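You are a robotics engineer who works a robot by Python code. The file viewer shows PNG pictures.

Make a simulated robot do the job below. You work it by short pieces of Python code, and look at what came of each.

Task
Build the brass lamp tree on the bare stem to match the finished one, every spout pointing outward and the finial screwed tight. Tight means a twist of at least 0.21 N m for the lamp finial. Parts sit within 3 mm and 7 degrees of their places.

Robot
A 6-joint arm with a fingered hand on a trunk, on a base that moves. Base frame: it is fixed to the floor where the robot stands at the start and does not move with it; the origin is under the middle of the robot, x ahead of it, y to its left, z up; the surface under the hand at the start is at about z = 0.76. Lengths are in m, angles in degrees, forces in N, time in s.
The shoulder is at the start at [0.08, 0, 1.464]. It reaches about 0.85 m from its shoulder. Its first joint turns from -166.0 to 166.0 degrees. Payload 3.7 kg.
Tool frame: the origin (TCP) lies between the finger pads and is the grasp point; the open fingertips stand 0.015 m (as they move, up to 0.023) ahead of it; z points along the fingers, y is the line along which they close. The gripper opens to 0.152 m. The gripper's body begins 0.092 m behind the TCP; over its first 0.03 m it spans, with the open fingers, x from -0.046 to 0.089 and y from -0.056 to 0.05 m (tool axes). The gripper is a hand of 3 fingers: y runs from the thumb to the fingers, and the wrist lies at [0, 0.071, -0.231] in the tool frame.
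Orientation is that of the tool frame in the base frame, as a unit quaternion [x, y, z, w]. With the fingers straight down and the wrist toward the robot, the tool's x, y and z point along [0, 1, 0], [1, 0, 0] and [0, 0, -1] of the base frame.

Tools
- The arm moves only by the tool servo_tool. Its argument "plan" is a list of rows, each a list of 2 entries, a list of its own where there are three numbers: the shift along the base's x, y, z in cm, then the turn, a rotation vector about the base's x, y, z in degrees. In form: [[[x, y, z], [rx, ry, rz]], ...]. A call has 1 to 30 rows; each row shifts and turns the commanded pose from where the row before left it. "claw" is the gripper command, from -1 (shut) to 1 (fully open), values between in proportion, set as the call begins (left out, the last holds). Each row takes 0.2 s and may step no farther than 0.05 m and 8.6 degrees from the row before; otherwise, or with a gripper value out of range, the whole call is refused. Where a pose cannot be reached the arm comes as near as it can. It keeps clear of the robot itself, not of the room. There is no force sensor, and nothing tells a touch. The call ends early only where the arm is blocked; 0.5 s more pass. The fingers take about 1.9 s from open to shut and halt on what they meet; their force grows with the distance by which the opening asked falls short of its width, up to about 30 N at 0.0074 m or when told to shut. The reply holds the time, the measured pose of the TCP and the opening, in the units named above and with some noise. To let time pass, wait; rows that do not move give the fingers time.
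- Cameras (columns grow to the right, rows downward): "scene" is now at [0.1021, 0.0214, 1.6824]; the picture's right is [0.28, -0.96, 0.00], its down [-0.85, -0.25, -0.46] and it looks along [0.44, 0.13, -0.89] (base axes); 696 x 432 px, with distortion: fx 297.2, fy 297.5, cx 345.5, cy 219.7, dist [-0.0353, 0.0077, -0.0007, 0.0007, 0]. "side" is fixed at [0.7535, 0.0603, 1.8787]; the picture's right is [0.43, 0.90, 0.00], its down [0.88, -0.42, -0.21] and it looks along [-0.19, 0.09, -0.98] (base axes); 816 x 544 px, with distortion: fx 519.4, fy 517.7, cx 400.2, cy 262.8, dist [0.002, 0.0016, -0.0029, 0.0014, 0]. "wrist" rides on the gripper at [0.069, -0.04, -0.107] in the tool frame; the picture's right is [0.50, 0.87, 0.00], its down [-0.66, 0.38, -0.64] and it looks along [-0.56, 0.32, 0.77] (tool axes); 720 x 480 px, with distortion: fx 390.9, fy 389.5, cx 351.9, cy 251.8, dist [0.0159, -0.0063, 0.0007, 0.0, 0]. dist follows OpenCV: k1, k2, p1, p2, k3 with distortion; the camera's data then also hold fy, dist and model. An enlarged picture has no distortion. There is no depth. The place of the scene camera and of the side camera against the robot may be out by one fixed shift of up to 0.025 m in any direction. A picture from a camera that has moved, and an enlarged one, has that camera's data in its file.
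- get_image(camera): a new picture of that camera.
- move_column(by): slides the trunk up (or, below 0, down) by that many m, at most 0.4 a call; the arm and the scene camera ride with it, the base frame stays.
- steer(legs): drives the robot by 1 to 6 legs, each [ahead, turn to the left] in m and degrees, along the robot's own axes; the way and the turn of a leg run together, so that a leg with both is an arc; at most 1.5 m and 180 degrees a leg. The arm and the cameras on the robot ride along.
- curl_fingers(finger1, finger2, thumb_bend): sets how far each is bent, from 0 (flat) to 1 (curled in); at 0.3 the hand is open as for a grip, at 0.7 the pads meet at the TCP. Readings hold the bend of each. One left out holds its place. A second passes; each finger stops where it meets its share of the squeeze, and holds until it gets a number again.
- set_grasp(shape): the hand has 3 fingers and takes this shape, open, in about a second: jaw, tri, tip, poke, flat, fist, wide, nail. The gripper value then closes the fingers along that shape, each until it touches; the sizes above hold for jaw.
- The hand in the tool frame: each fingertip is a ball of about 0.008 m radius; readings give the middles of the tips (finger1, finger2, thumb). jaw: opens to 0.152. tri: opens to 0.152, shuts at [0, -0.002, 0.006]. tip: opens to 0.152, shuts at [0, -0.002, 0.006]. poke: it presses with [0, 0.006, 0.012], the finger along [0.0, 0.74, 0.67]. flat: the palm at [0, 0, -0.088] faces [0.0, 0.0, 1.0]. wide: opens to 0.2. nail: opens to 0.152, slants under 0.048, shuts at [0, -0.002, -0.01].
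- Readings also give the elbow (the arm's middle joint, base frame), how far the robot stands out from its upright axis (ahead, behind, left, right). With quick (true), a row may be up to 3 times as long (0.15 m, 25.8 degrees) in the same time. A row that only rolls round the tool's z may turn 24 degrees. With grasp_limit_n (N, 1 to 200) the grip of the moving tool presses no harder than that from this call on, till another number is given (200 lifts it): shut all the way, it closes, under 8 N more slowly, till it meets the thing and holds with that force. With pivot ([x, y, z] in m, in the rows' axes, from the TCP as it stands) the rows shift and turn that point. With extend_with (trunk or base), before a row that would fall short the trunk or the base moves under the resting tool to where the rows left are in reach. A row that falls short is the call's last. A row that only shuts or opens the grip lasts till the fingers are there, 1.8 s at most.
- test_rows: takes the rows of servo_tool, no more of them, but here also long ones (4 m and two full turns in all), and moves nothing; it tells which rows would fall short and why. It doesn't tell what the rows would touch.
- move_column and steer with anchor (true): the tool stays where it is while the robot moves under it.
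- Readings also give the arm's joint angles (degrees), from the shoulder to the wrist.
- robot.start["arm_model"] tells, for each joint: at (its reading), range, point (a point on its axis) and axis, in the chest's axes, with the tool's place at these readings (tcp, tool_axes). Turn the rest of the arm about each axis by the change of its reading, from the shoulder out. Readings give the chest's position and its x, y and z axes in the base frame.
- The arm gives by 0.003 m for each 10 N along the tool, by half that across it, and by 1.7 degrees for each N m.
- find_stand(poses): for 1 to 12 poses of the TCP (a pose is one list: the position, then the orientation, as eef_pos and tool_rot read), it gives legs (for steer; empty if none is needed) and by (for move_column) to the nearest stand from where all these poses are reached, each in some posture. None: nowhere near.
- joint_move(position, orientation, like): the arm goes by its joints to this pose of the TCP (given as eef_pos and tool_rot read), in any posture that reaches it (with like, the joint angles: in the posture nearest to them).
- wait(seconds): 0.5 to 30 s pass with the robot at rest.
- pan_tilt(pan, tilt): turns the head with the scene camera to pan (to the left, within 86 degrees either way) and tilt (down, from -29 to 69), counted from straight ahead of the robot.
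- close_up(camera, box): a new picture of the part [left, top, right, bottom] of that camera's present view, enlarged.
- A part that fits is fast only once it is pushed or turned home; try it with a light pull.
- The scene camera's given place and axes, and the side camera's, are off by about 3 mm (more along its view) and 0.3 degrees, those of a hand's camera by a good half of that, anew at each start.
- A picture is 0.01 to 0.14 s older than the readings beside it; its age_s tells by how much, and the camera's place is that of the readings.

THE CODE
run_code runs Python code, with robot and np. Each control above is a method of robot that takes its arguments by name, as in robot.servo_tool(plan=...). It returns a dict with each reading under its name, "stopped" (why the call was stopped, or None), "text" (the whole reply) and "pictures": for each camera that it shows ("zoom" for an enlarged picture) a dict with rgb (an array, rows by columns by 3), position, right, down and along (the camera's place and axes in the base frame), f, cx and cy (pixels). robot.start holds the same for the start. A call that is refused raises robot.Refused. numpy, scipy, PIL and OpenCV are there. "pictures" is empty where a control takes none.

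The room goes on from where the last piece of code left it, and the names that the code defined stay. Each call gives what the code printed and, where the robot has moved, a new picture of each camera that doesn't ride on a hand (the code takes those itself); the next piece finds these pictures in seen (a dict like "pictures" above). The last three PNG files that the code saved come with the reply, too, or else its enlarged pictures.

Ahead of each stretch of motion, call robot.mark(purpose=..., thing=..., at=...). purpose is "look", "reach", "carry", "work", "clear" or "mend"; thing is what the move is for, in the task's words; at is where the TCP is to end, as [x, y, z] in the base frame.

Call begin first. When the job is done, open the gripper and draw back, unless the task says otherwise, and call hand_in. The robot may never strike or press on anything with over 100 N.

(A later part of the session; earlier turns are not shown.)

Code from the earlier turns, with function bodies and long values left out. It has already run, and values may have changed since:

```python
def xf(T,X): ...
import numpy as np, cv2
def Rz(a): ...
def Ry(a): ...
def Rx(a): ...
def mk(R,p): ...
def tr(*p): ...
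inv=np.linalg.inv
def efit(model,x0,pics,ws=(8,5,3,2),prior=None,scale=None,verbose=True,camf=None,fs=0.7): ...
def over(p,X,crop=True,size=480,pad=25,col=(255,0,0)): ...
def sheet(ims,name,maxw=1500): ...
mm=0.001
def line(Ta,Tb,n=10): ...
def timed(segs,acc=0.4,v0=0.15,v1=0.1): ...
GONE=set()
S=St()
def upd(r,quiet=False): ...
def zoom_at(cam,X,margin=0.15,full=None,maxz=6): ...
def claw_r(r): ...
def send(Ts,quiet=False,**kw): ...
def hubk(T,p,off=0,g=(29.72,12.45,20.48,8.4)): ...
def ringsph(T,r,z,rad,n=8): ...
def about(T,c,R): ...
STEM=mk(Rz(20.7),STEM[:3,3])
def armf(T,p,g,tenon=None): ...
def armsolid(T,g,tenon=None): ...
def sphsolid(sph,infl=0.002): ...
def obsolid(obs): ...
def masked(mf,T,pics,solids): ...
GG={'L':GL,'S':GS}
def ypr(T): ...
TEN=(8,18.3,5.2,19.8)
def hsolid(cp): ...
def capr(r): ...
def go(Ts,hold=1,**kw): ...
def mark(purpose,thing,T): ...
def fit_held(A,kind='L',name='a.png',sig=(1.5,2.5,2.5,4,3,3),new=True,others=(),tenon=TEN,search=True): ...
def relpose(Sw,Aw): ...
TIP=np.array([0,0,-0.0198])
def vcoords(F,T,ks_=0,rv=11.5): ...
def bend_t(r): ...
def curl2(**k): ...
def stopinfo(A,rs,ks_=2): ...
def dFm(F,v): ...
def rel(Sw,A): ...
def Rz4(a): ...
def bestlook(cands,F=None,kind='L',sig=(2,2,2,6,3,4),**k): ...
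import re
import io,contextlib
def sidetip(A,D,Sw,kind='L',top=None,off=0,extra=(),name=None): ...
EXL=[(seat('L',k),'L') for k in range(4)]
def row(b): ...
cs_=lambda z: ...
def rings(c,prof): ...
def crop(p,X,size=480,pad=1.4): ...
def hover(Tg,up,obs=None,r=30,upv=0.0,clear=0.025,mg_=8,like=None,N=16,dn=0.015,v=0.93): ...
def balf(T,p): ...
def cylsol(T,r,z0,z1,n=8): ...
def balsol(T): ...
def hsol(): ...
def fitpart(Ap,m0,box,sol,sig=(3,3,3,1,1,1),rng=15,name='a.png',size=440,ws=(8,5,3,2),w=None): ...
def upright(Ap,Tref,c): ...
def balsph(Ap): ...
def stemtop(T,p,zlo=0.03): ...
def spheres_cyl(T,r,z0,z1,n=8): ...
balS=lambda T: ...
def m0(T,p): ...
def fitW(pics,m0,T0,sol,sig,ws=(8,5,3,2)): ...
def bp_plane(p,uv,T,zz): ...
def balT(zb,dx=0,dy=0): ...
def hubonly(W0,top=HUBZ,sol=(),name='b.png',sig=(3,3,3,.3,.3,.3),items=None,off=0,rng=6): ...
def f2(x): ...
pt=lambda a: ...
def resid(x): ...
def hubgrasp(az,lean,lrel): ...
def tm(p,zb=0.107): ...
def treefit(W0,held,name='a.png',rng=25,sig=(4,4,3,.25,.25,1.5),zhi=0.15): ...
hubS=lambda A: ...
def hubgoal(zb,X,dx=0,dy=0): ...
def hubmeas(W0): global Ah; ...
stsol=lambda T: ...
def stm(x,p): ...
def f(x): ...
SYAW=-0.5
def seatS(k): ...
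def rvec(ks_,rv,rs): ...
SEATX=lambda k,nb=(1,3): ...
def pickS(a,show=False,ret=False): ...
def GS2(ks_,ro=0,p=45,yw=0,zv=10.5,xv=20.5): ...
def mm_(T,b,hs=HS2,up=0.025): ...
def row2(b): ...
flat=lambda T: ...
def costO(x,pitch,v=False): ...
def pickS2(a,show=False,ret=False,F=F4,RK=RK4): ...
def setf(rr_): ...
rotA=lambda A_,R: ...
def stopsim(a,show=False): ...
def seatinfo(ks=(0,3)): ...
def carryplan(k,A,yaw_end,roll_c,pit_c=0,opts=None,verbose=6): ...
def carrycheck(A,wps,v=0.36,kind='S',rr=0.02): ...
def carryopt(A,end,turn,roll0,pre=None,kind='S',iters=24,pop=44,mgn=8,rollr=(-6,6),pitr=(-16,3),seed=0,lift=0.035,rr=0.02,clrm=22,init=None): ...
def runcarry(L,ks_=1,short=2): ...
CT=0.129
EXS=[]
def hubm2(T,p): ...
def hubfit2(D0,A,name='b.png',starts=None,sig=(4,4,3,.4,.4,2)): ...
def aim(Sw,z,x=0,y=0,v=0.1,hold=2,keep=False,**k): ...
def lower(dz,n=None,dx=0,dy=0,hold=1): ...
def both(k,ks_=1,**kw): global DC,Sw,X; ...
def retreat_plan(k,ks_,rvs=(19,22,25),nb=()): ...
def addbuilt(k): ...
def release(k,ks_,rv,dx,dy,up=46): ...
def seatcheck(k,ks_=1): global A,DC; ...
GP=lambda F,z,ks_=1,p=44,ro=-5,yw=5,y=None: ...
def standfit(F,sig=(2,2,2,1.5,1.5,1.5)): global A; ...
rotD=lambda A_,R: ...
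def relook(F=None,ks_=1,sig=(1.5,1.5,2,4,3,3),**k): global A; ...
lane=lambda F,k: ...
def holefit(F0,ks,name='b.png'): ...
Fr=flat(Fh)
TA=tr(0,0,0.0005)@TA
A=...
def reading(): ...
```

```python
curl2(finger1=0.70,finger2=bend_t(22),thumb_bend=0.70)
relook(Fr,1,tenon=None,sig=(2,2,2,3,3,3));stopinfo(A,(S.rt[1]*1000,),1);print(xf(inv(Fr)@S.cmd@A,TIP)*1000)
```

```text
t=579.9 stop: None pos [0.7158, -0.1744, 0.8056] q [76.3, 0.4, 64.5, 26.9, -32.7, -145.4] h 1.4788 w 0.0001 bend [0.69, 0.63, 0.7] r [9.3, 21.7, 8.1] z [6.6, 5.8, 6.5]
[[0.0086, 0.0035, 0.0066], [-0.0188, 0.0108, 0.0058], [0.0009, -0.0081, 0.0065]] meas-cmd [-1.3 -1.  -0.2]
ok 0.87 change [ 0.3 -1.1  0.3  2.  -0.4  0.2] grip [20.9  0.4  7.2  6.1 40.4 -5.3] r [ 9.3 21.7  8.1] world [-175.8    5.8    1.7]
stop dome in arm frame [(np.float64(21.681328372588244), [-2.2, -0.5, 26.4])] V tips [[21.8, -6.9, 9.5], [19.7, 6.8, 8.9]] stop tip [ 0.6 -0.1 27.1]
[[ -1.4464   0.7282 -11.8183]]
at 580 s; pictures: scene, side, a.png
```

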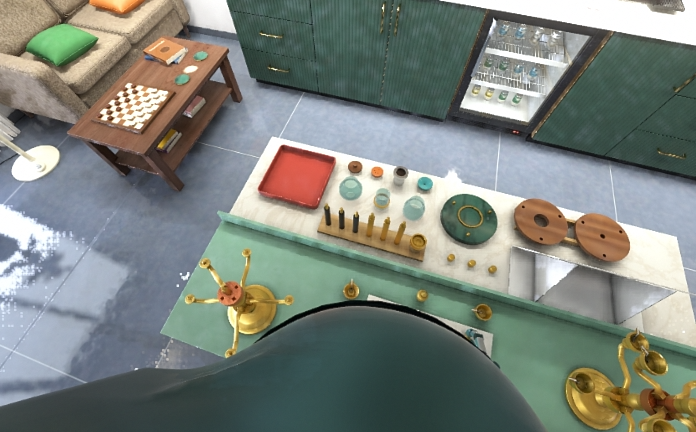

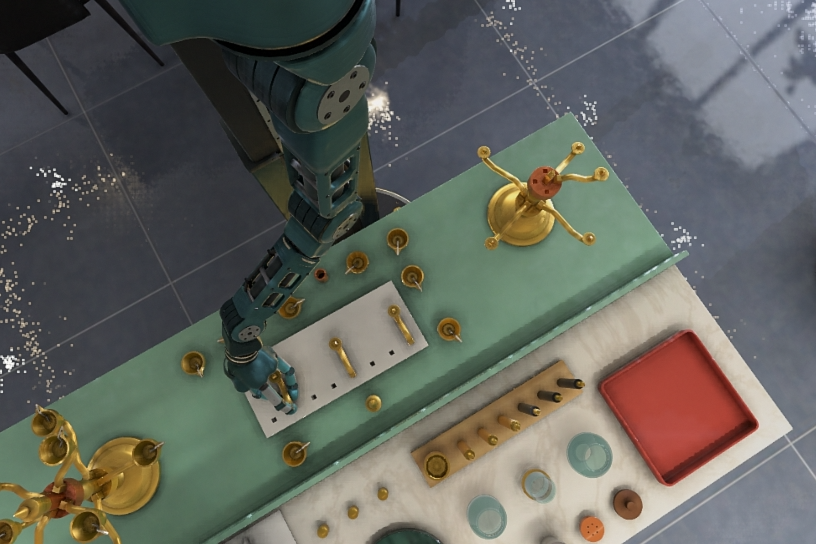

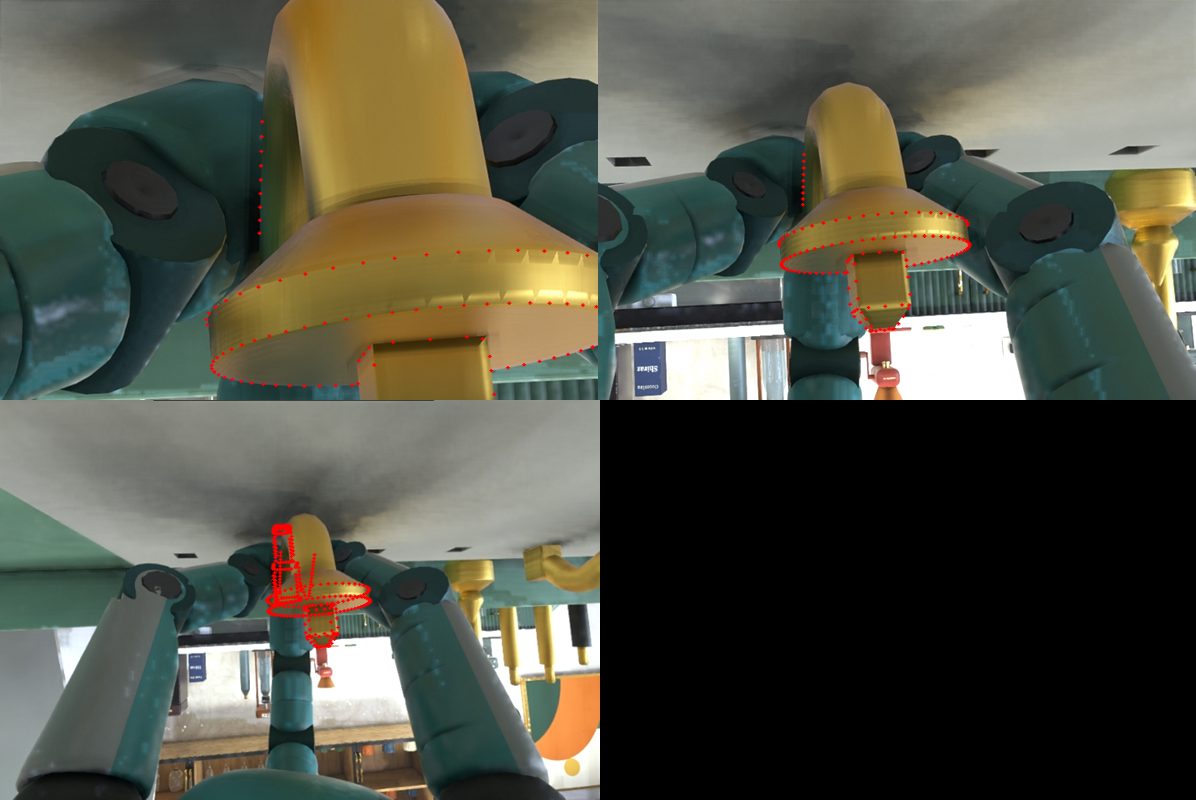

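```python
curl2(finger1=0.70,finger2=bend_t(19.5),thumb_bend=0.70)
relook(Fr,1,tenon=None,sig=(2,2,2,3,3,3));stopinfo(A,(S.rt[1]*1000,),1)
mark('carry','short arm',seatS(3)@inv(A))
Aw=S.cmd@A;R_=Fr[:3,:3];T=about(S.cmd,xf(Aw,[0,0,-0.014])[0],R_@Ry(-6)@Rx(-1.2)@R_.T)
r=go(timed([(line(S.cmd,tr(0,0,0.003)@T,4),0.16),(line(tr(0,0,0.003)@T,tr(0,0,0.007)@T),0.08)],acc=0.06,v0=0.06,v1=0.04),hold=2)
relook(Fr,1,tenon=None,sig=(2,2,2,3,3,3));stopinfo(A,(S.rt[1]*1000,),1);print(xf(inv(Fr)@S.cmd@A,TIP)*1000)
```

```text
t=580.8 stop: None pos [0.7162, -0.1744, 0.8058] q [76.3, 0.4, 64.6, 27.0, -32.7, -145.5] h 1.4788 w 0.0012 bend [0.69, 0.64, 0.69] r [9.7, 20.2, 9.2] z [5.5, 5.9, 6.1]
[[0.0083, 0.0051, 0.0055], [-0.0177, 0.0097, 0.0059], [0.0, -0.0092, 0.0061]] meas-cmd [-0.9 -1.   0. ]
ok 0.87 change [ 0.2 -0.2 -0.8 -0.7 -0.1 -0.1] grip [20.7  0.6  8.   6.2 40.4 -4.6] r [ 9.7 20.2  9.2] world [-175.8    5.7    1. ]
stop dome in arm frame [(np.float64(20.183656754909403), [-1.3, -0.6, 26.2])] V tips [[21.6, -7.9, 11.9], [19.4, 8.4, 10.1]] stop tip [ 1.4  0.2 26.9]
t=582.7 stop: None pos [0.7193, -0.1753, 0.8152] q [71.6, 0.1, 70.7, 11.5, -38.8, -130.2] h 1.4788 w 0.0014 bend [0.7, 0.65, 0.69] r [9.7, 18.4, 10.2] z [5.5, 7.0, 6.0]
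   meas-cmd mm [-1.1 -1.5  0.2] deg [-0.27 -0.09 -0.28]
ok 0.85 change [ 0.3 -0.2 -0.4 -0.4 -0.1  0.9] grip [20.4  0.4  8.4  5.3 40.5 -4.2] r [ 9.7 18.4 10.2] world [-175.    -0.4   -0.7]
stop dome in arm frame [(np.float64(18.3698121928342), [-0.2, -0.5, 25.5])] V tips [[21.2, -8.2, 12.2], [19.8, 8.9, 10.1]] stop tip [ 1.9 -1.  25.4]
[[-0.3045 -0.1505 -6.1218]]
at 583 s; pictures: scene, side, a.png
```

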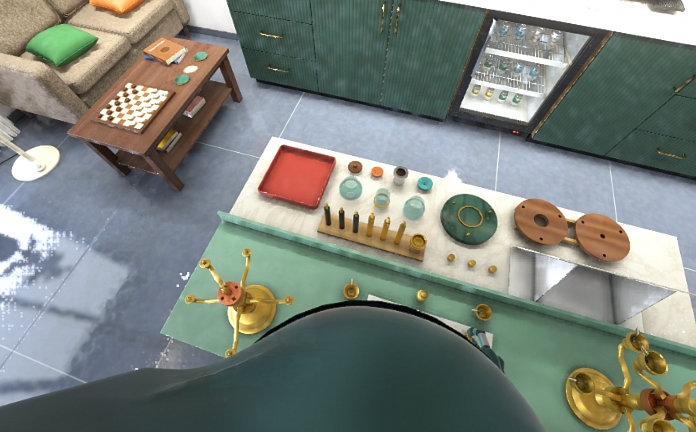

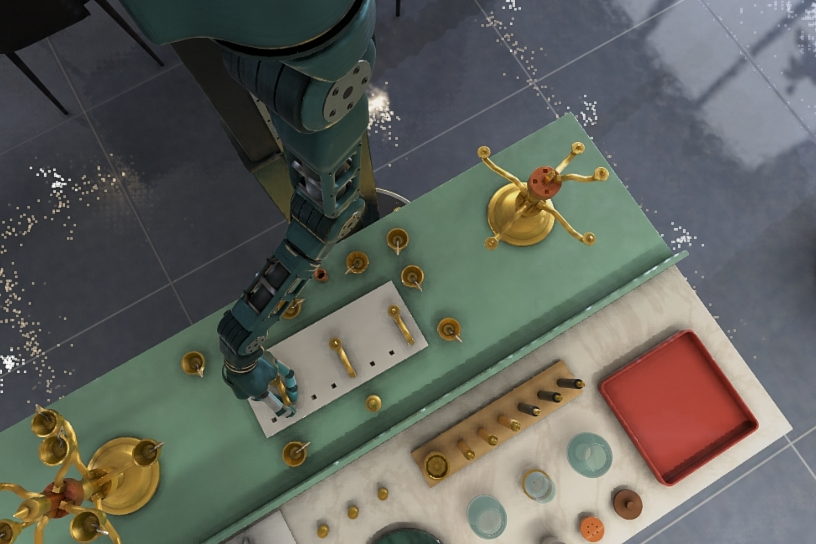

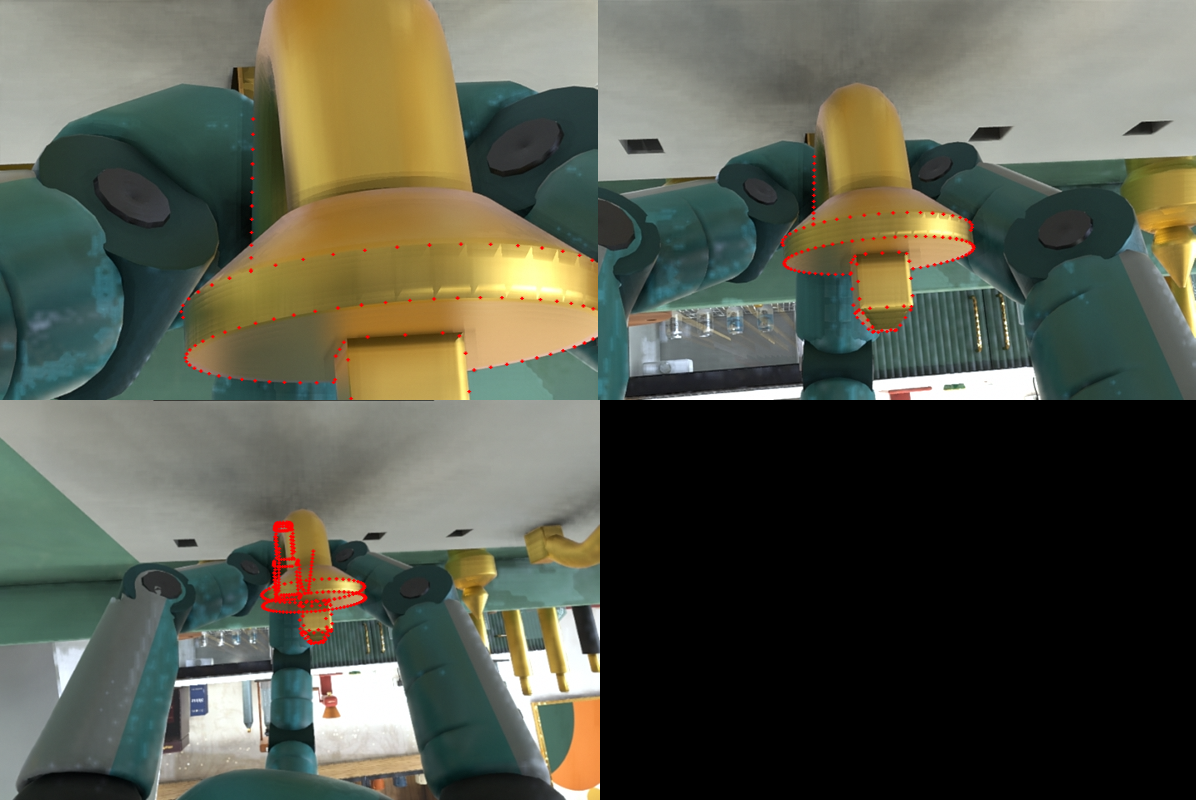

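```python
r=go(timed([(line(S.cmd,tr(0,0,0.011)@S.cmd),0.09)],acc=0.05,v0=0.04,v1=0.04),hold=3)
relook(Fr,1,tenon=None,sig=(2,2,2,3,3,3));stopinfo(A,(S.rt[1]*1000,),1);print(xf(inv(Fr)@S.cmd@A,TIP)*1000);seatinfo((3,))
```

```text
t=584.2 stop: None pos [0.7192, -0.1754, 0.8262] q [71.8, -0.9, 74.6, 11.1, -41.7, -129.7] h 1.4788 w 0.0003 bend [0.69, 0.63, 0.7] r [8.7, 21.2, 8.1] z [7.6, 7.2, 7.1]
   meas-cmd mm [-1.2 -1.6  0.2] deg [-0.27 -0.09 -0.28]
ok 0.87 change [-1.6 -5.5  1.  -3.2  2.6  3.7] grip [21.9  4.   8.6  1.4 37.7 -1.1] r [ 8.7 21.2  8.1] world [-171.4    2.4   -3.9]
stop dome in arm frame [(np.float64(21.222865028077617), [-1.7, 3.5, 26.5])] V tips [[20.0, -4.1, 10.8], [20.0, 10.9, 10.9]] stop tip [ 0.2  3.8 26.3]
[[-2.6098 -6.8667  6.0336]]
3 [(1.479, 18, 20), (1.46, 20, 22), (1.44, 21, 22), (1.4, 19, 14), (1.36, 11, 5)]
[{'ns': 0.4, 'ns2': 2.3}, {'ns': 1.0, 'ns2': 2.9}, {'ns': 1.9, 'ns2': 3.6}]
at 584 s; pictures: scene, side, a.png
```

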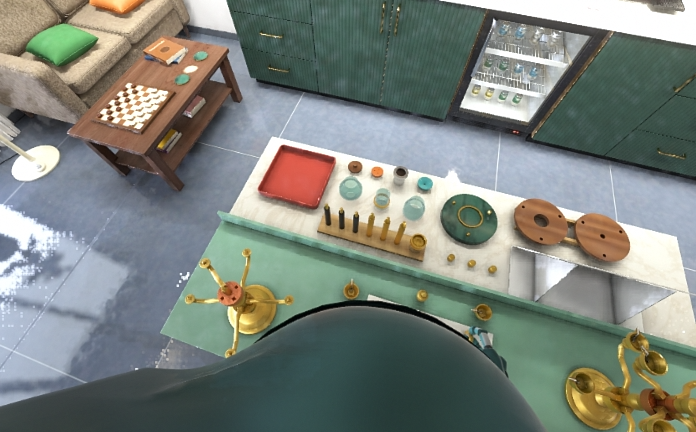

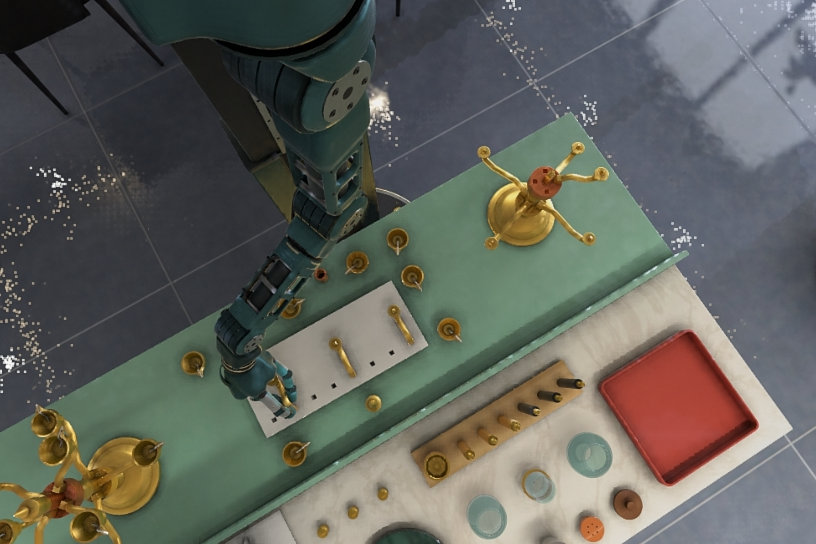

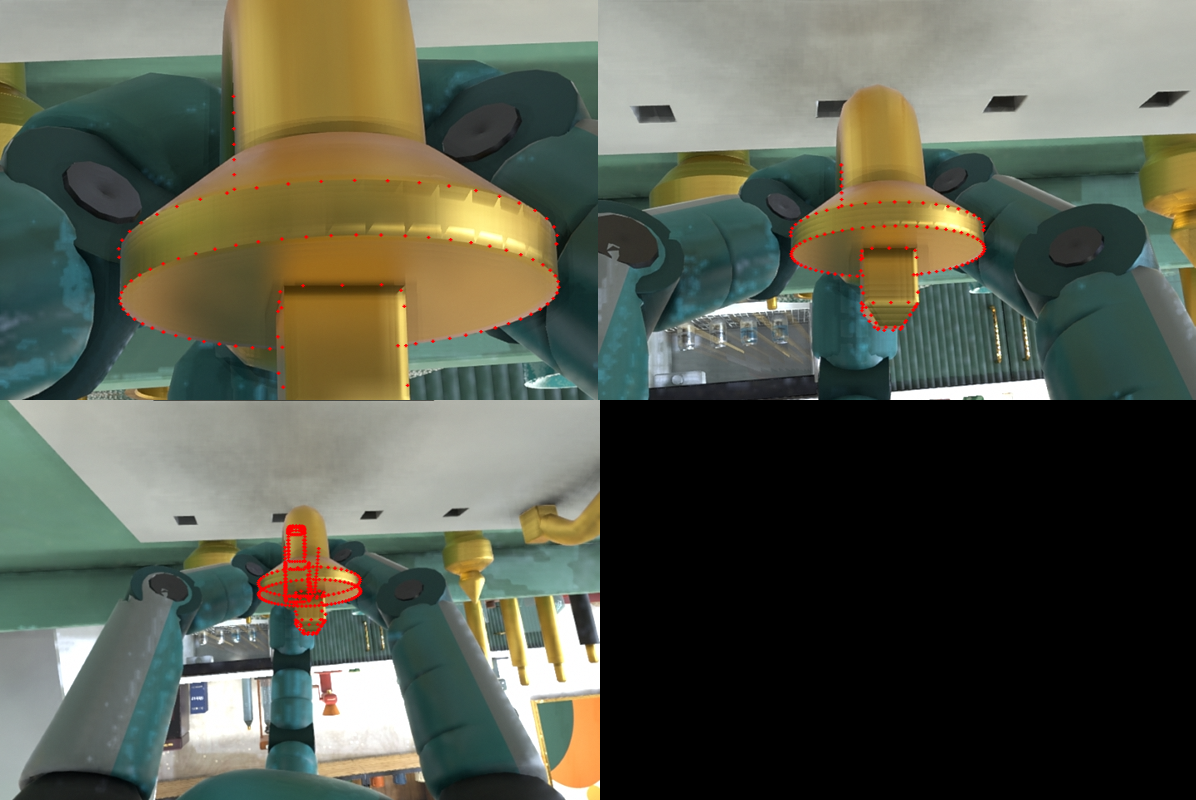

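```python
def relook(F=None,ks_=1,sig=(1.5,1.5,2,3,3,3),vprior=True,extra=(),**k):
    global A
    A0=A.copy();kv=[j for j in range(3) if j!=ks_];res=[];yv=lambda A_:xf(inv(A_),S.tips[kv])[:,1].mean()*1000
    Ac=rotD(A,Rz(-yv(A)/50*57.3)) if vprior else A
    for j,A1 in enumerate([Ac,A,rotA(Ac,Ry(4)),rotA(Ac,Rx(-5)),rotA(Ac,Rx(5)),rotD(Ac,Rz(1.5)),rotD(Ac,Rz(-1.5))]+[rotA(Ac,R) for R in extra]):
        b=io.StringIO()
        with contextlib.redirect_stdout(b): A2=fit_held(A1,'S',sig=sig,name=None,new=(j==0),**k)
        n=[tuple(map(int,x)) for x in re.findall(r'(\d+)/(\d+) med',b.getvalue())];ok=sum(a for a,_ in n)/max(1,sum(t for _,t in n))
        res.append((sum(a for a,_ in n)-0.7*sum(t-a for a,t in n)-(12*max(0,abs(yv(A2))-1.2) if vprior else 0),A2,ok,S.ims))
    res.sort(key=lambda a:-a[0]);_,A,S.ok,ims=res[0];sheet(ims,'a.png',maxw=1250)
    d=relpose(A0,A);print('ok %.2f'%S.ok,[(round(s_),round(yv(a),1)) for s_,a,_,_ in res],'\n change',d.round(1),'grip',vcoords(np.eye(4),inv(A),ks_),'r',(S.rt*1000).round(1),'world',ypr(S.cmd@A));return d
relook(Fr,1,tenon=None);stopinfo(A,(S.rt[1]*1000,),1);print(xf(inv(Fr)@S.cmd@A,TIP)*1000);seatinfo((3,))
```

```text
ok 0.88 [(196, np.float64(1.4)), (178, np.float64(2.0)), (178, np.float64(2.0)), (178, np.float64(2.0)), (178, np.float64(2.0)), (164, np.float64(3.4)), (164, np.float64(3.4))] 
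 change [ 0.   2.7 -0.   0.  -0.  -2.2] grip [21.8  2.2  8.6  3.6 37.7 -1.1] r [ 8.7 21.2  8.1] world [-173.6    2.3   -3.9]
stop dome in arm frame [(np.float64(21.222865028077617), [-1.8, 0.7, 26.5])] V tips [[20.2, -6.0, 10.8], [19.6, 8.9, 10.9]] stop tip [ 0.2  1.1 26.3]
[[-2.8176 -4.1636  5.8414]]
3 [(1.479, 16, 18), (1.46, 17, 20), (1.44, 19, 21), (1.4, 18, 13), (1.36, 10, 5)]
[{'ns': -0.4, 'ns2': 1.8}, {'ns': 0.4, 'ns2': 2.4}, {'ns': 1.3, 'ns2': 3.2}]
at 584 s; pictures: a.png
```

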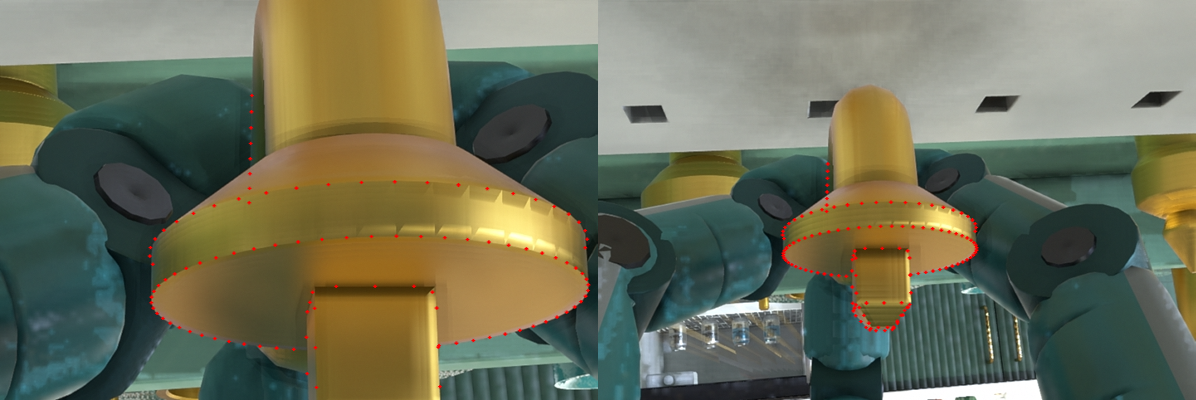

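```python
GONE.add('a6')
end=seatS(3)@tr(0.004,0,0.0183+0.007);y0=ypr(S.cmd@A)[0];turn=(ypr(end)[0]-y0)%360;print(turn)
wps=carryopt(A,end,turn,-2,iters=22,pitr=(-12,2),rollr=(-5,5))
L,Ts=carrycheck(A,wps);print(np.array([np.r_[(T@A)[:3,3]*1000,ypr(T@A)] for T in Ts[::6]]).round(0))
```

```text
148.79999999999998
margin 17 q5 -89.0 -42.0 clr short -24.4 len 0.71 dq 295.0 10.0
16.5 [([0.758, 0.005, 0.888], [-133.3, -2.5, -5.2]), ([0.735, 0.199, 0.939], [-87.3, 1.0, -4.8]), ([0.638, 0.385, 0.984], [-37.5, 1.2, -2.2])]
[23, 22, 23]
rows 65 margin 17 q4min 74 q2min -13 maxdq 4 tilt 40 zmax 1.023 {'rack': '3@0', 'hubC': '4@65', 'stem': '9@65', 'stud': '12@65', 'S0b': '18@65'}
[(0, 2.9, 'rack'), (3, 22.9, 'rack'), (6, 51.2, 'rack'), (9, 63.2, 'rack'), (12, 56.4, 'fin'), (15, 46.1, 'fin'), (18, 62.8, 'fin'), (21, 76.4, 'fin'), (24, 82.7, 'fin'), (27, 90.4, 'a0t0'), (30, 97.2, 'a0t0'), (33, 92.2, 'back'), (36, 86.2, 'back'), (39, 84.7, 'back'), (42, 86.5, 'back'), (45, 88.5, 'back'), (48, 91.2, 'L3d'), (51, 71.8, 'L3p'), (54, 65.2, 'L3p'), (57, 63.2, 'hubC'), (60, 29.3, 'hubC'), (63, 14.1, 'hubC'), (64, 9.1, 'hubC'), (65, 4.3, 'hubC')]
test: every row is in reach
every row is in reach
[[ 742. -168.  808. -174.    2.   -4.]
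 [ 743. -158.  856. -166.   -1.   -2.]
 [ 753.  -69.  876. -148.   -2.   -4.]
 [ 758.   19.  891. -130.   -2.   -5.]
 [ 756.   52.  900. -123.   -2.   -6.]
 [ 749.  119.  918. -107.   -0.   -6.]
 [ 736.  195.  938.  -88.    1.   -5.]
 [ 720.  247.  950.  -75.    1.   -4.]
 [ 703.  281.  958.  -65.    2.   -4.]
 [ 663.  348.  973.  -47.    1.   -3.]
 [ 619.  415.  997.  -29.    1.   -1.]]
at 584 s; pictures: scene, side
```

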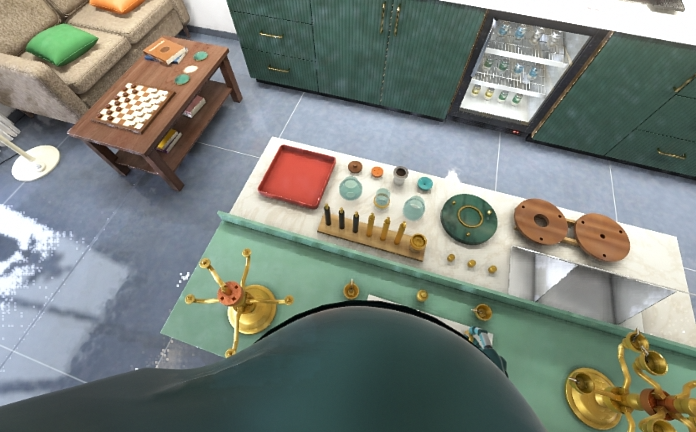

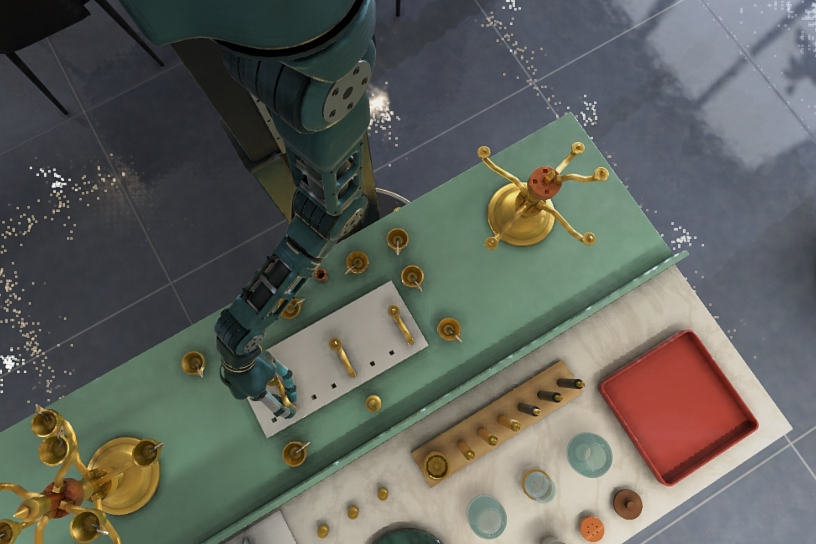

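```python
def runcarry(L,ks_=1,short=2,**k):
    for i,l in enumerate(L):
        l=list(l);l=l[:len(l)-short] if i==len(L)-1 and short else l
        r=send(l+([l[-1]] if i==len(L)-1 else []))
        if r['stopped']: return False
        d=relook(None,ks_,**k)
        if S.ok<0.6 or np.abs(d[:3]).max()>5 or np.abs(d[3:]).max()>7: print('stop at',i);return False
    return True
okc=runcarry(L,1,tenon=None)
if okc:
    DC=hubfit2(tr(2*mm,1*mm,-1*mm),A);Sw=DC@seatS(3);X=rel(Sw,A);sidetip(A,DC,Sw,kind='S',top=CT,extra=EXL+EXS,name='c.png')
```

```text
t=589.1 stop: None pos [0.7463, 0.0217, 0.9166] q [44.8, -11.7, 107.9, 15.4, -70.6, -148.3] h 1.4788 w 0.0003 bend [0.69, 0.63, 0.7] r [8.7, 21.5, 7.6] z [7.6, 7.3, 5.5]
   meas-cmd mm [-1.8 -2.4 -0.8] deg [-0.08 -0.08 -0.28]
ok 0.91 [(206, np.float64(1.4)), (188, np.float64(2.6)), (188, np.float64(2.6)), (188, np.float64(2.6)), (188, np.float64(2.6)), (188, np.float64(2.6)), (188, np.float64(2.6))] 
 change [ 0.  -0.5  0.3 -0.6 -0.2  0.5] grip [21.9  2.4  8.3  3.1 37.8 -0.6] r [ 8.7 21.5  7.6] world [-124.2   -2.2   -6.1]
t=593.8 stop: None pos [0.7247, 0.2309, 0.9699] q [3.5, -8.9, 114.9, 22.2, -82.3, -153.7] h 1.4788 w 0.0003 bend [0.69, 0.63, 0.7] r [8.7, 21.5, 7.6] z [7.6, 7.3, 5.5]
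   meas-cmd mm [-2.7 -0.1  0.3] deg [-0.03 -0.07 -0.16]
ok 0.89 [(199, np.float64(1.4)), (199, np.float64(1.4)), (187, np.float64(2.6)), (187, np.float64(2.6)), (187, np.float64(2.6)), (187, np.float64(2.6)), (187, np.float64(2.6))] 
 change [ 0.1 -0.   0.1  0.1 -0.1  0.1] grip [21.7  2.4  8.2  3.  38.  -0.6] r [ 8.7 21.5  7.6] world [-73.1   1.1  -4.7]
t=598.2 stop: None pos [0.6135, 0.4299, 1.0219] q [-42.4, 6.1, 110.0, 23.5, -88.3, -154.3] h 1.4788 w 0.0003 bend [0.69, 0.63, 0.7] r [8.7, 21.5, 6.9] z [7.6, 7.3, 6.3]
   meas-cmd mm [-3.7 -1.1  0.4] deg [ 0.27  0.01 -0.02]
ok 0.91 [(208, np.float64(1.2)), (208, np.float64(1.2)), (208, np.float64(1.2)), (208, np.float64(1.2)), (208, np.float64(1.2)), (208, np.float64(1.2)), (208, np.float64(1.2))] 
 change [-0.  -0.  -0.   0.  -0.1 -0. ] grip [21.8  2.5  8.1  3.1 38.1 -0.7] r [ 8.7 21.5  6.9] world [-24.2  -0.4  -0.4]
[0.74, 0.73, 0.73, 0.73, 0.73, 0.73, 0.73] ('117', '149', '0.41') hub shift [ 1.28  1.78 -0.68] [-1.59  0.85 -0.6 ] sd [0.09 0.08 0.09 0.1  0.1  0.15]
tip [11.03 -3.19 16.19] yaw pitch roll [ 1.2 -0.6  1.4] world pitch roll [-0.4 -0.4]
  fit ['68/96 med 0.23']
  fit ['54/168 med 0.63']
side: tip [ 9.67 -2.62 16.19] yaw 1.3 sd [0.15 0.12 0.17]
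at 598 s; pictures: scene, side, a.png, b.png, c.png
```

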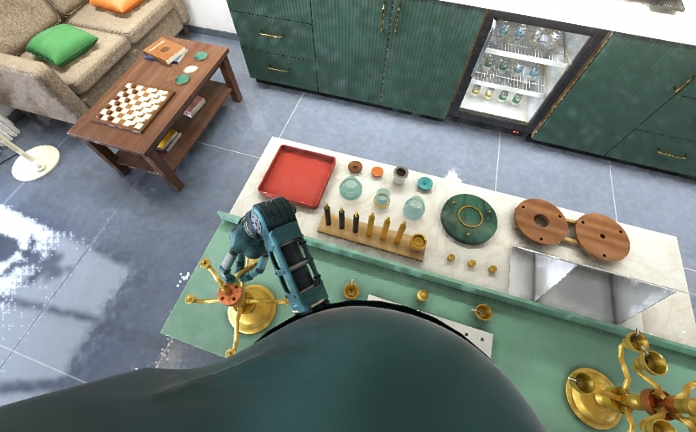

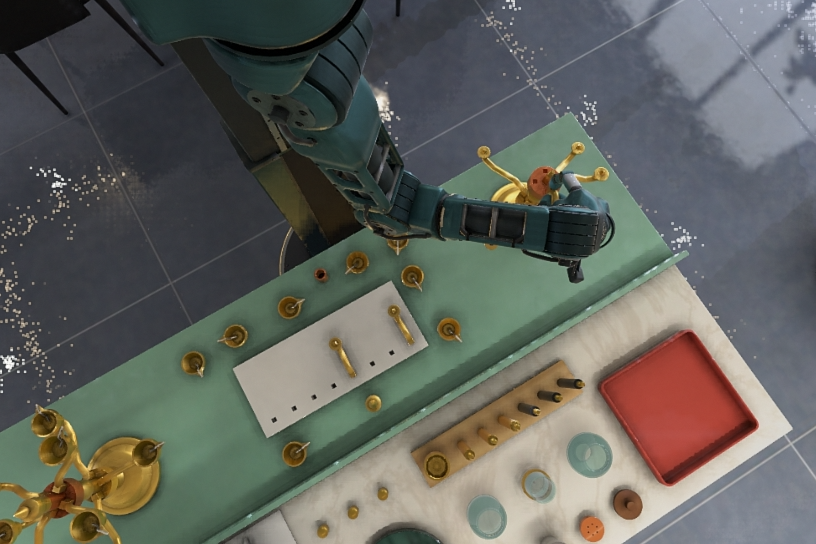

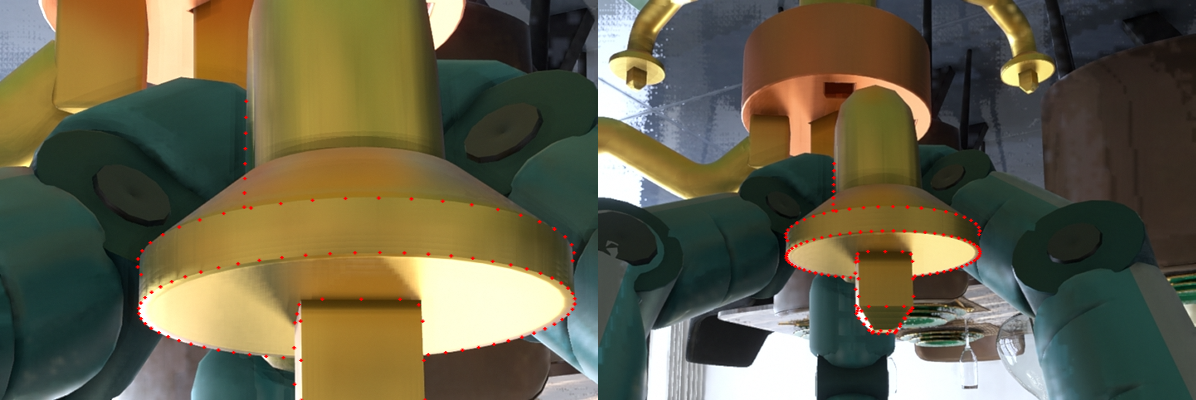

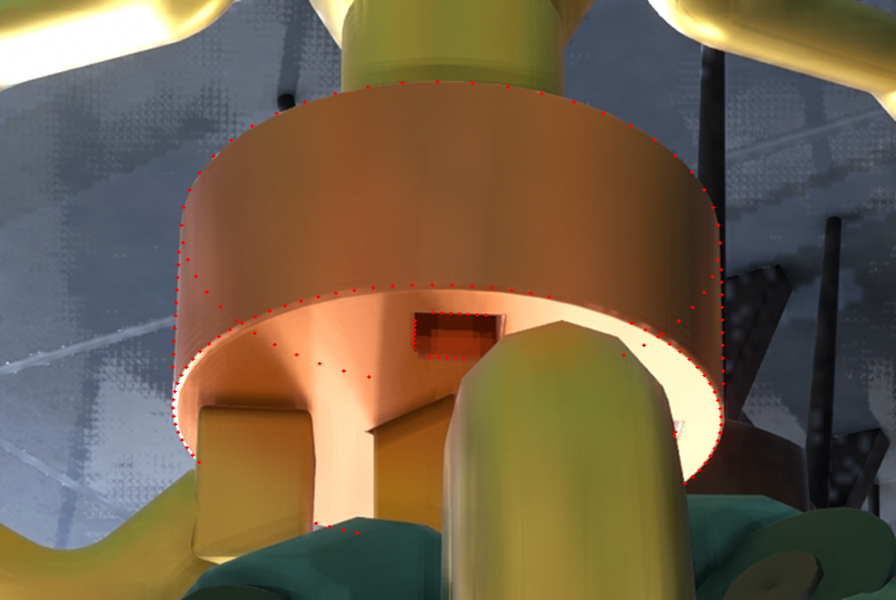

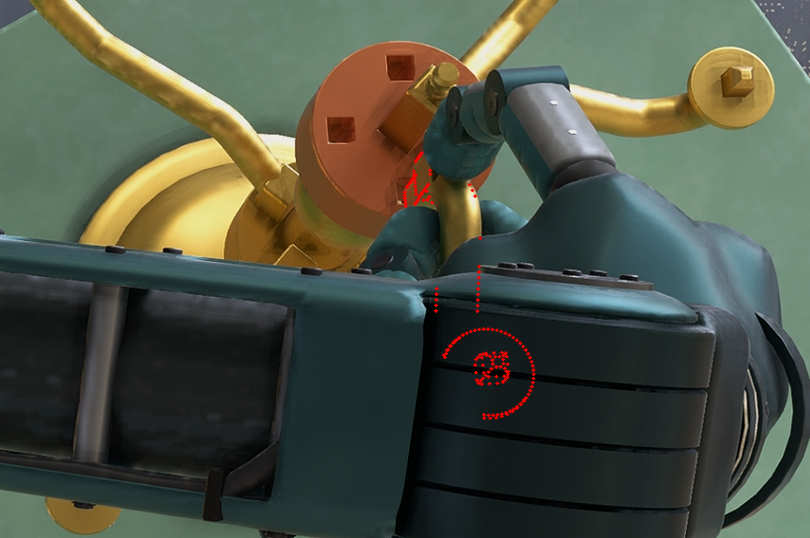

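```python
def armnear(T,p,g=GG['S']):
    X_,D_=armf(T,p,g,TEN)[:2];k_=xf(inv(T),X_)[:,0]<0.035;return X_[k_],D_[k_]
def tipview(k,cams=('side','scene'),name='c.png'):
    """tenon against the socket in the fixed cameras; the tip's height is taken from the wrist"""
    Sw=DC@seatS(k);Am=inv(DC)@S.cmd@A;Sm=seatS(k);Ht=STEM@tr(0,0,CT)@Rz4(SYAW);ims=[];out=[]
    hs=hsolid([xf(inv(DC)@S.cmd,c) for c in capr(np.clip(S.rt*1000,6.5,84))]);pal=sphsolid(np.c_[xf(inv(DC)@S.cmd,[[0,0,-.112],[0,0,-.14],[0,.035,-.19],[0,.07,-.23]]),[.046,.046,.045,.05]],0.0)
    st=obsolid([('s','b',STEM@tr(0,0,0.088),np.array([.0064,.0064,.088]))]);sol=[hs,pal,st,armsolid(Am,GG['S'],TEN)]+[armsolid(T_,GG[k_]) for T_,k_ in EXS]
    hubS_=sphsolid(ringsph(Ht,0.019,-0.011,0.0108,20),0.0)
    for c in cams:
        z=zoom_at(c,xf(Sm,np.array([[-.05,-.03,0],[.02,.03,0],[-.05,.03,0],[.02,-.03,.04]])),margin=0.02);e1,e2=np.array(z['right']),np.array(z['down']);b=io.StringIO()
        with contextlib.redirect_stdout(b):
            mh=masked(lambda T,p:hubk(T,p,45),Ht,[z],sol);x,_=efit(lambda x,p:mh(tr((x[0]*e1+x[1]*e2)*mm)@Ht@Rz4(x[2]),p),[0,0,0],[z],ws=(5,3,2),prior=[2,2,1]);sh=tr((x[0]*e1+x[1]*e2)*mm)@Ht@Rz4(x[2])@inv(Ht)
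            mf=masked(armnear,Am,[z],sol+[hubS_]);pose=lambda y:sh@dFm(Sm,[y[0],y[1],0])@Am
            try: y,sd=efit(lambda y,p:mf(pose(y),p),[0,0],[z],ws=(8,5,3,2),prior=[2,2])
            except Exception: y,sd=np.zeros(2),np.full(2,9.)
        X=inv(sh@Sm)@pose(y);print(c,'tip',(xf(X,TIP)[0]*1000).round(2),'sd',sd.round(2),re.findall(r'\d+/\d+',b.getvalue()))
        ims.append(over(z,np.r_[mf(pose(y),z)[0],mh(sh@Ht,z)[0]],size=450,pad=30))
    sheet(ims,name,maxw=1400)
def both(k,ks_=1,cams=('side','scene'),**kw):
    global DC,Sw,X
    relook(None,ks_,**kw);DC=hubfit2(DC,A,starts=[((0,0,0),0),((1.5,0,0),0),((-1.5,0,0),0),((0,1.5,0),0),((0,-1.5,0),0)],sig=(4,4,3,.4,.4,0.5));Sw=DC@seatS(k);X=rel(Sw,A);tipview(k,cams)
aim(Sw,4.0,x=1.3,y=-0.3,roll=0.7);both(3,tenon=None)
```

```text
margin 19 (array([-0.0074,  0.0063, -0.0125]), array([-0.3768,  0.7485, -1.1759]))
t=599.5 stop: None pos [0.6092, 0.4357, 1.0082] q [-44.0, 5.5, 107.8, 22.1, -85.5, -152.7] h 1.4788 w 0.0003 bend [0.69, 0.63, 0.7] r [8.7, 21.5, 6.9] z [7.6, 7.3, 6.3]
   meas-cmd mm [-0.6 -1.6 -0.8] deg [ 0.07 -0.13 -0.1 ]
ok 0.91 [(208, np.float64(1.2)), (208, np.float64(1.2)), (208, np.float64(1.2)), (208, np.float64(1.2)), (208, np.float64(1.2)), (208, np.float64(1.2)), (208, np.float64(1.2))] 
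 change [ 0. -0. -0.  0. -0.  0.] grip [21.8  2.5  8.1  3.  38.1 -0.7] r [ 8.7 21.5  6.9] world [-25.4   0.1  -1.1]
[0.74, 0.74, 0.73, 0.73, 0.7] ('100', '129', '0.36') hub shift [ 0.19  2.2  -0.18] [-1.3   1.4  -0.75] sd [0.09 0.09 0.09 0.11 0.11 0.13]
tip [ 2.47 -0.15  3.73] yaw pitch roll [ 0.2 -0.7  0.7] world pitch roll [ 0.1 -1.1]
side tip [ 1.6  -0.38  3.73] sd [0.17 0.11] ['108/112', '37/45']
scene tip [ 1.63 -0.5   3.73] sd [0.09 0.12] ['131/131', '67/70']
at 600 s; pictures: scene, side, a.png, b.png, c.png
```

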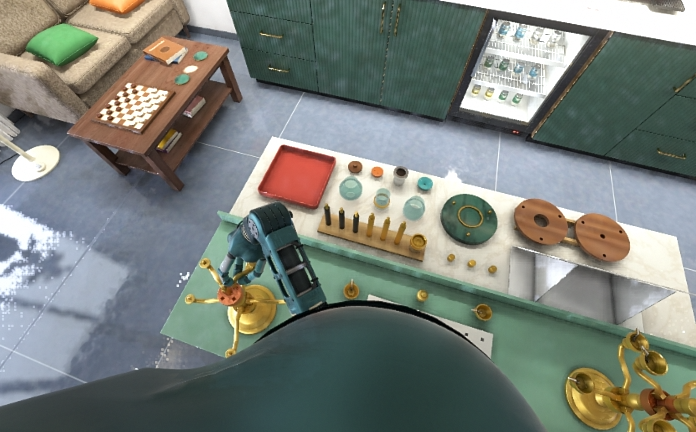

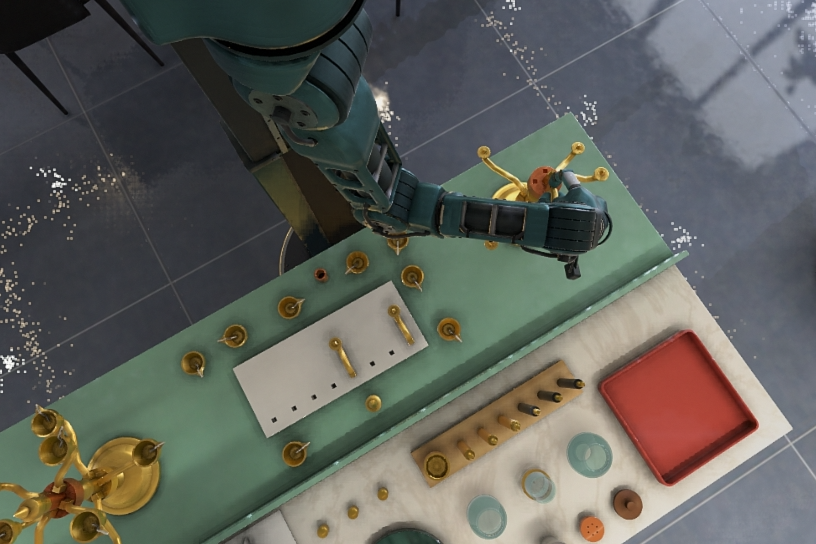

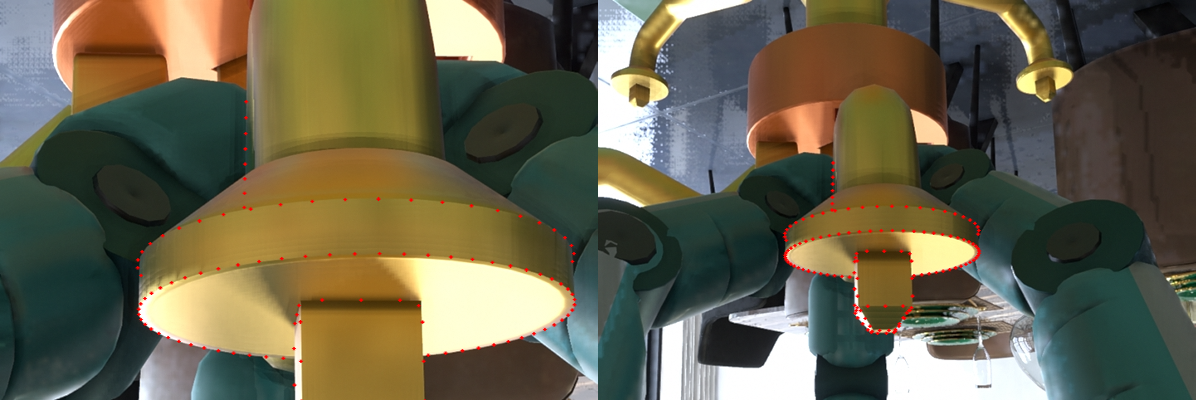

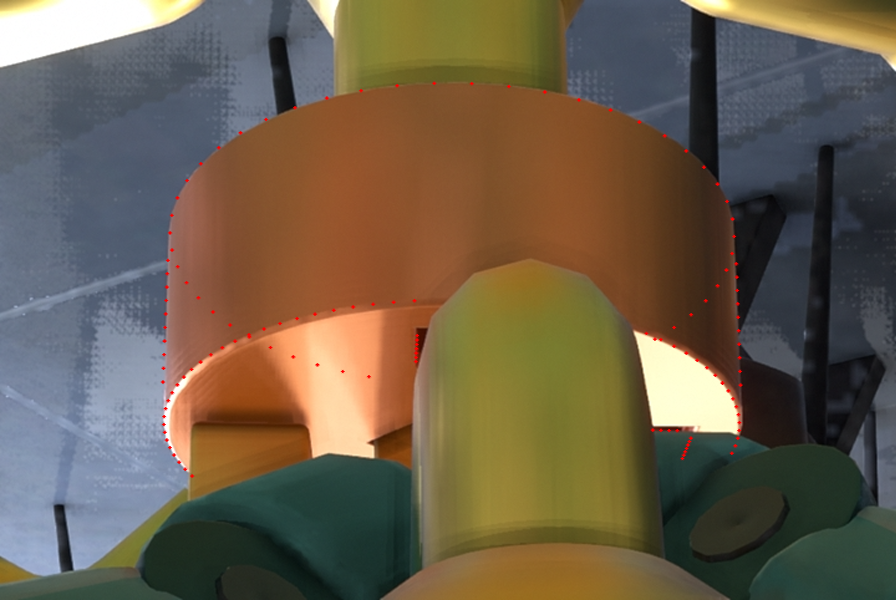

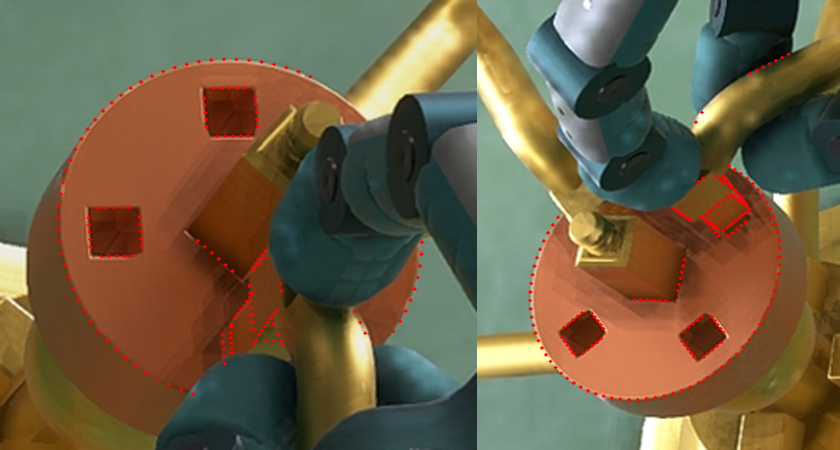

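```python
import time
mark('carry','short arm',dFm(Sw,[-1.5,0.4,-23.5])@S.cmd)
T0=S.cmd;T1=dFm(Sw,[-1.5,0.4,-2.0])@T0;T2=dFm(Sw,[-1.5,0.4,-10])@T0
r=go(line(T0,T1,2)+line(T1,T2,3)[1:],hold=1)
both(3,tenon=None)
```

```text
t=600.8 stop: None pos [0.6075, 0.4361, 0.9978] q [-44.3, 5.1, 106.1, 22.1, -83.4, -153.3] h 1.4788 w 0.0003 bend [0.69, 0.63, 0.7] r [8.7, 21.5, 6.9] z [7.6, 7.3, 6.3]
   meas-cmd mm [-0.9 -2.  -1.3] deg [ 0.1  -0.13 -0.01]
ok 0.93 [(212, np.float64(1.2)), (212, np.float64(1.2)), (212, np.float64(1.2)), (212, np.float64(1.2)), (212, np.float64(1.2)), (212, np.float64(1.2)), (212, np.float64(1.2))] 
 change [ 0.   0.  -0.   0.  -0.1 -0. ] grip [21.7  2.5  8.1  3.  38.2 -0.7] r [ 8.7 21.5  6.9] world [-25.4  -0.   -1.1]
[0.71, 0.71, 0.69, 0.68, 0.68] ('73', '96', '0.48') hub shift [-0.14  1.93 -0.91] [-1.29  1.23 -0.75] sd [0.14 0.13 0.15 0.17 0.15 0.5 ]
tip [ 1.18  0.62 -5.58] yaw pitch roll [ 0.1 -0.6  0.6] world pitch roll [-0.  -1.1]
side tip [ 0.48  0.17 -5.58] sd [0.19 0.11] ['104/109', '34/39']
scene tip [ 0.53  0.01 -5.58] sd [0.11 0.12] ['125/127', '54/54']
at 601 s; pictures: scene, side, a.png, b.png, c.png
```

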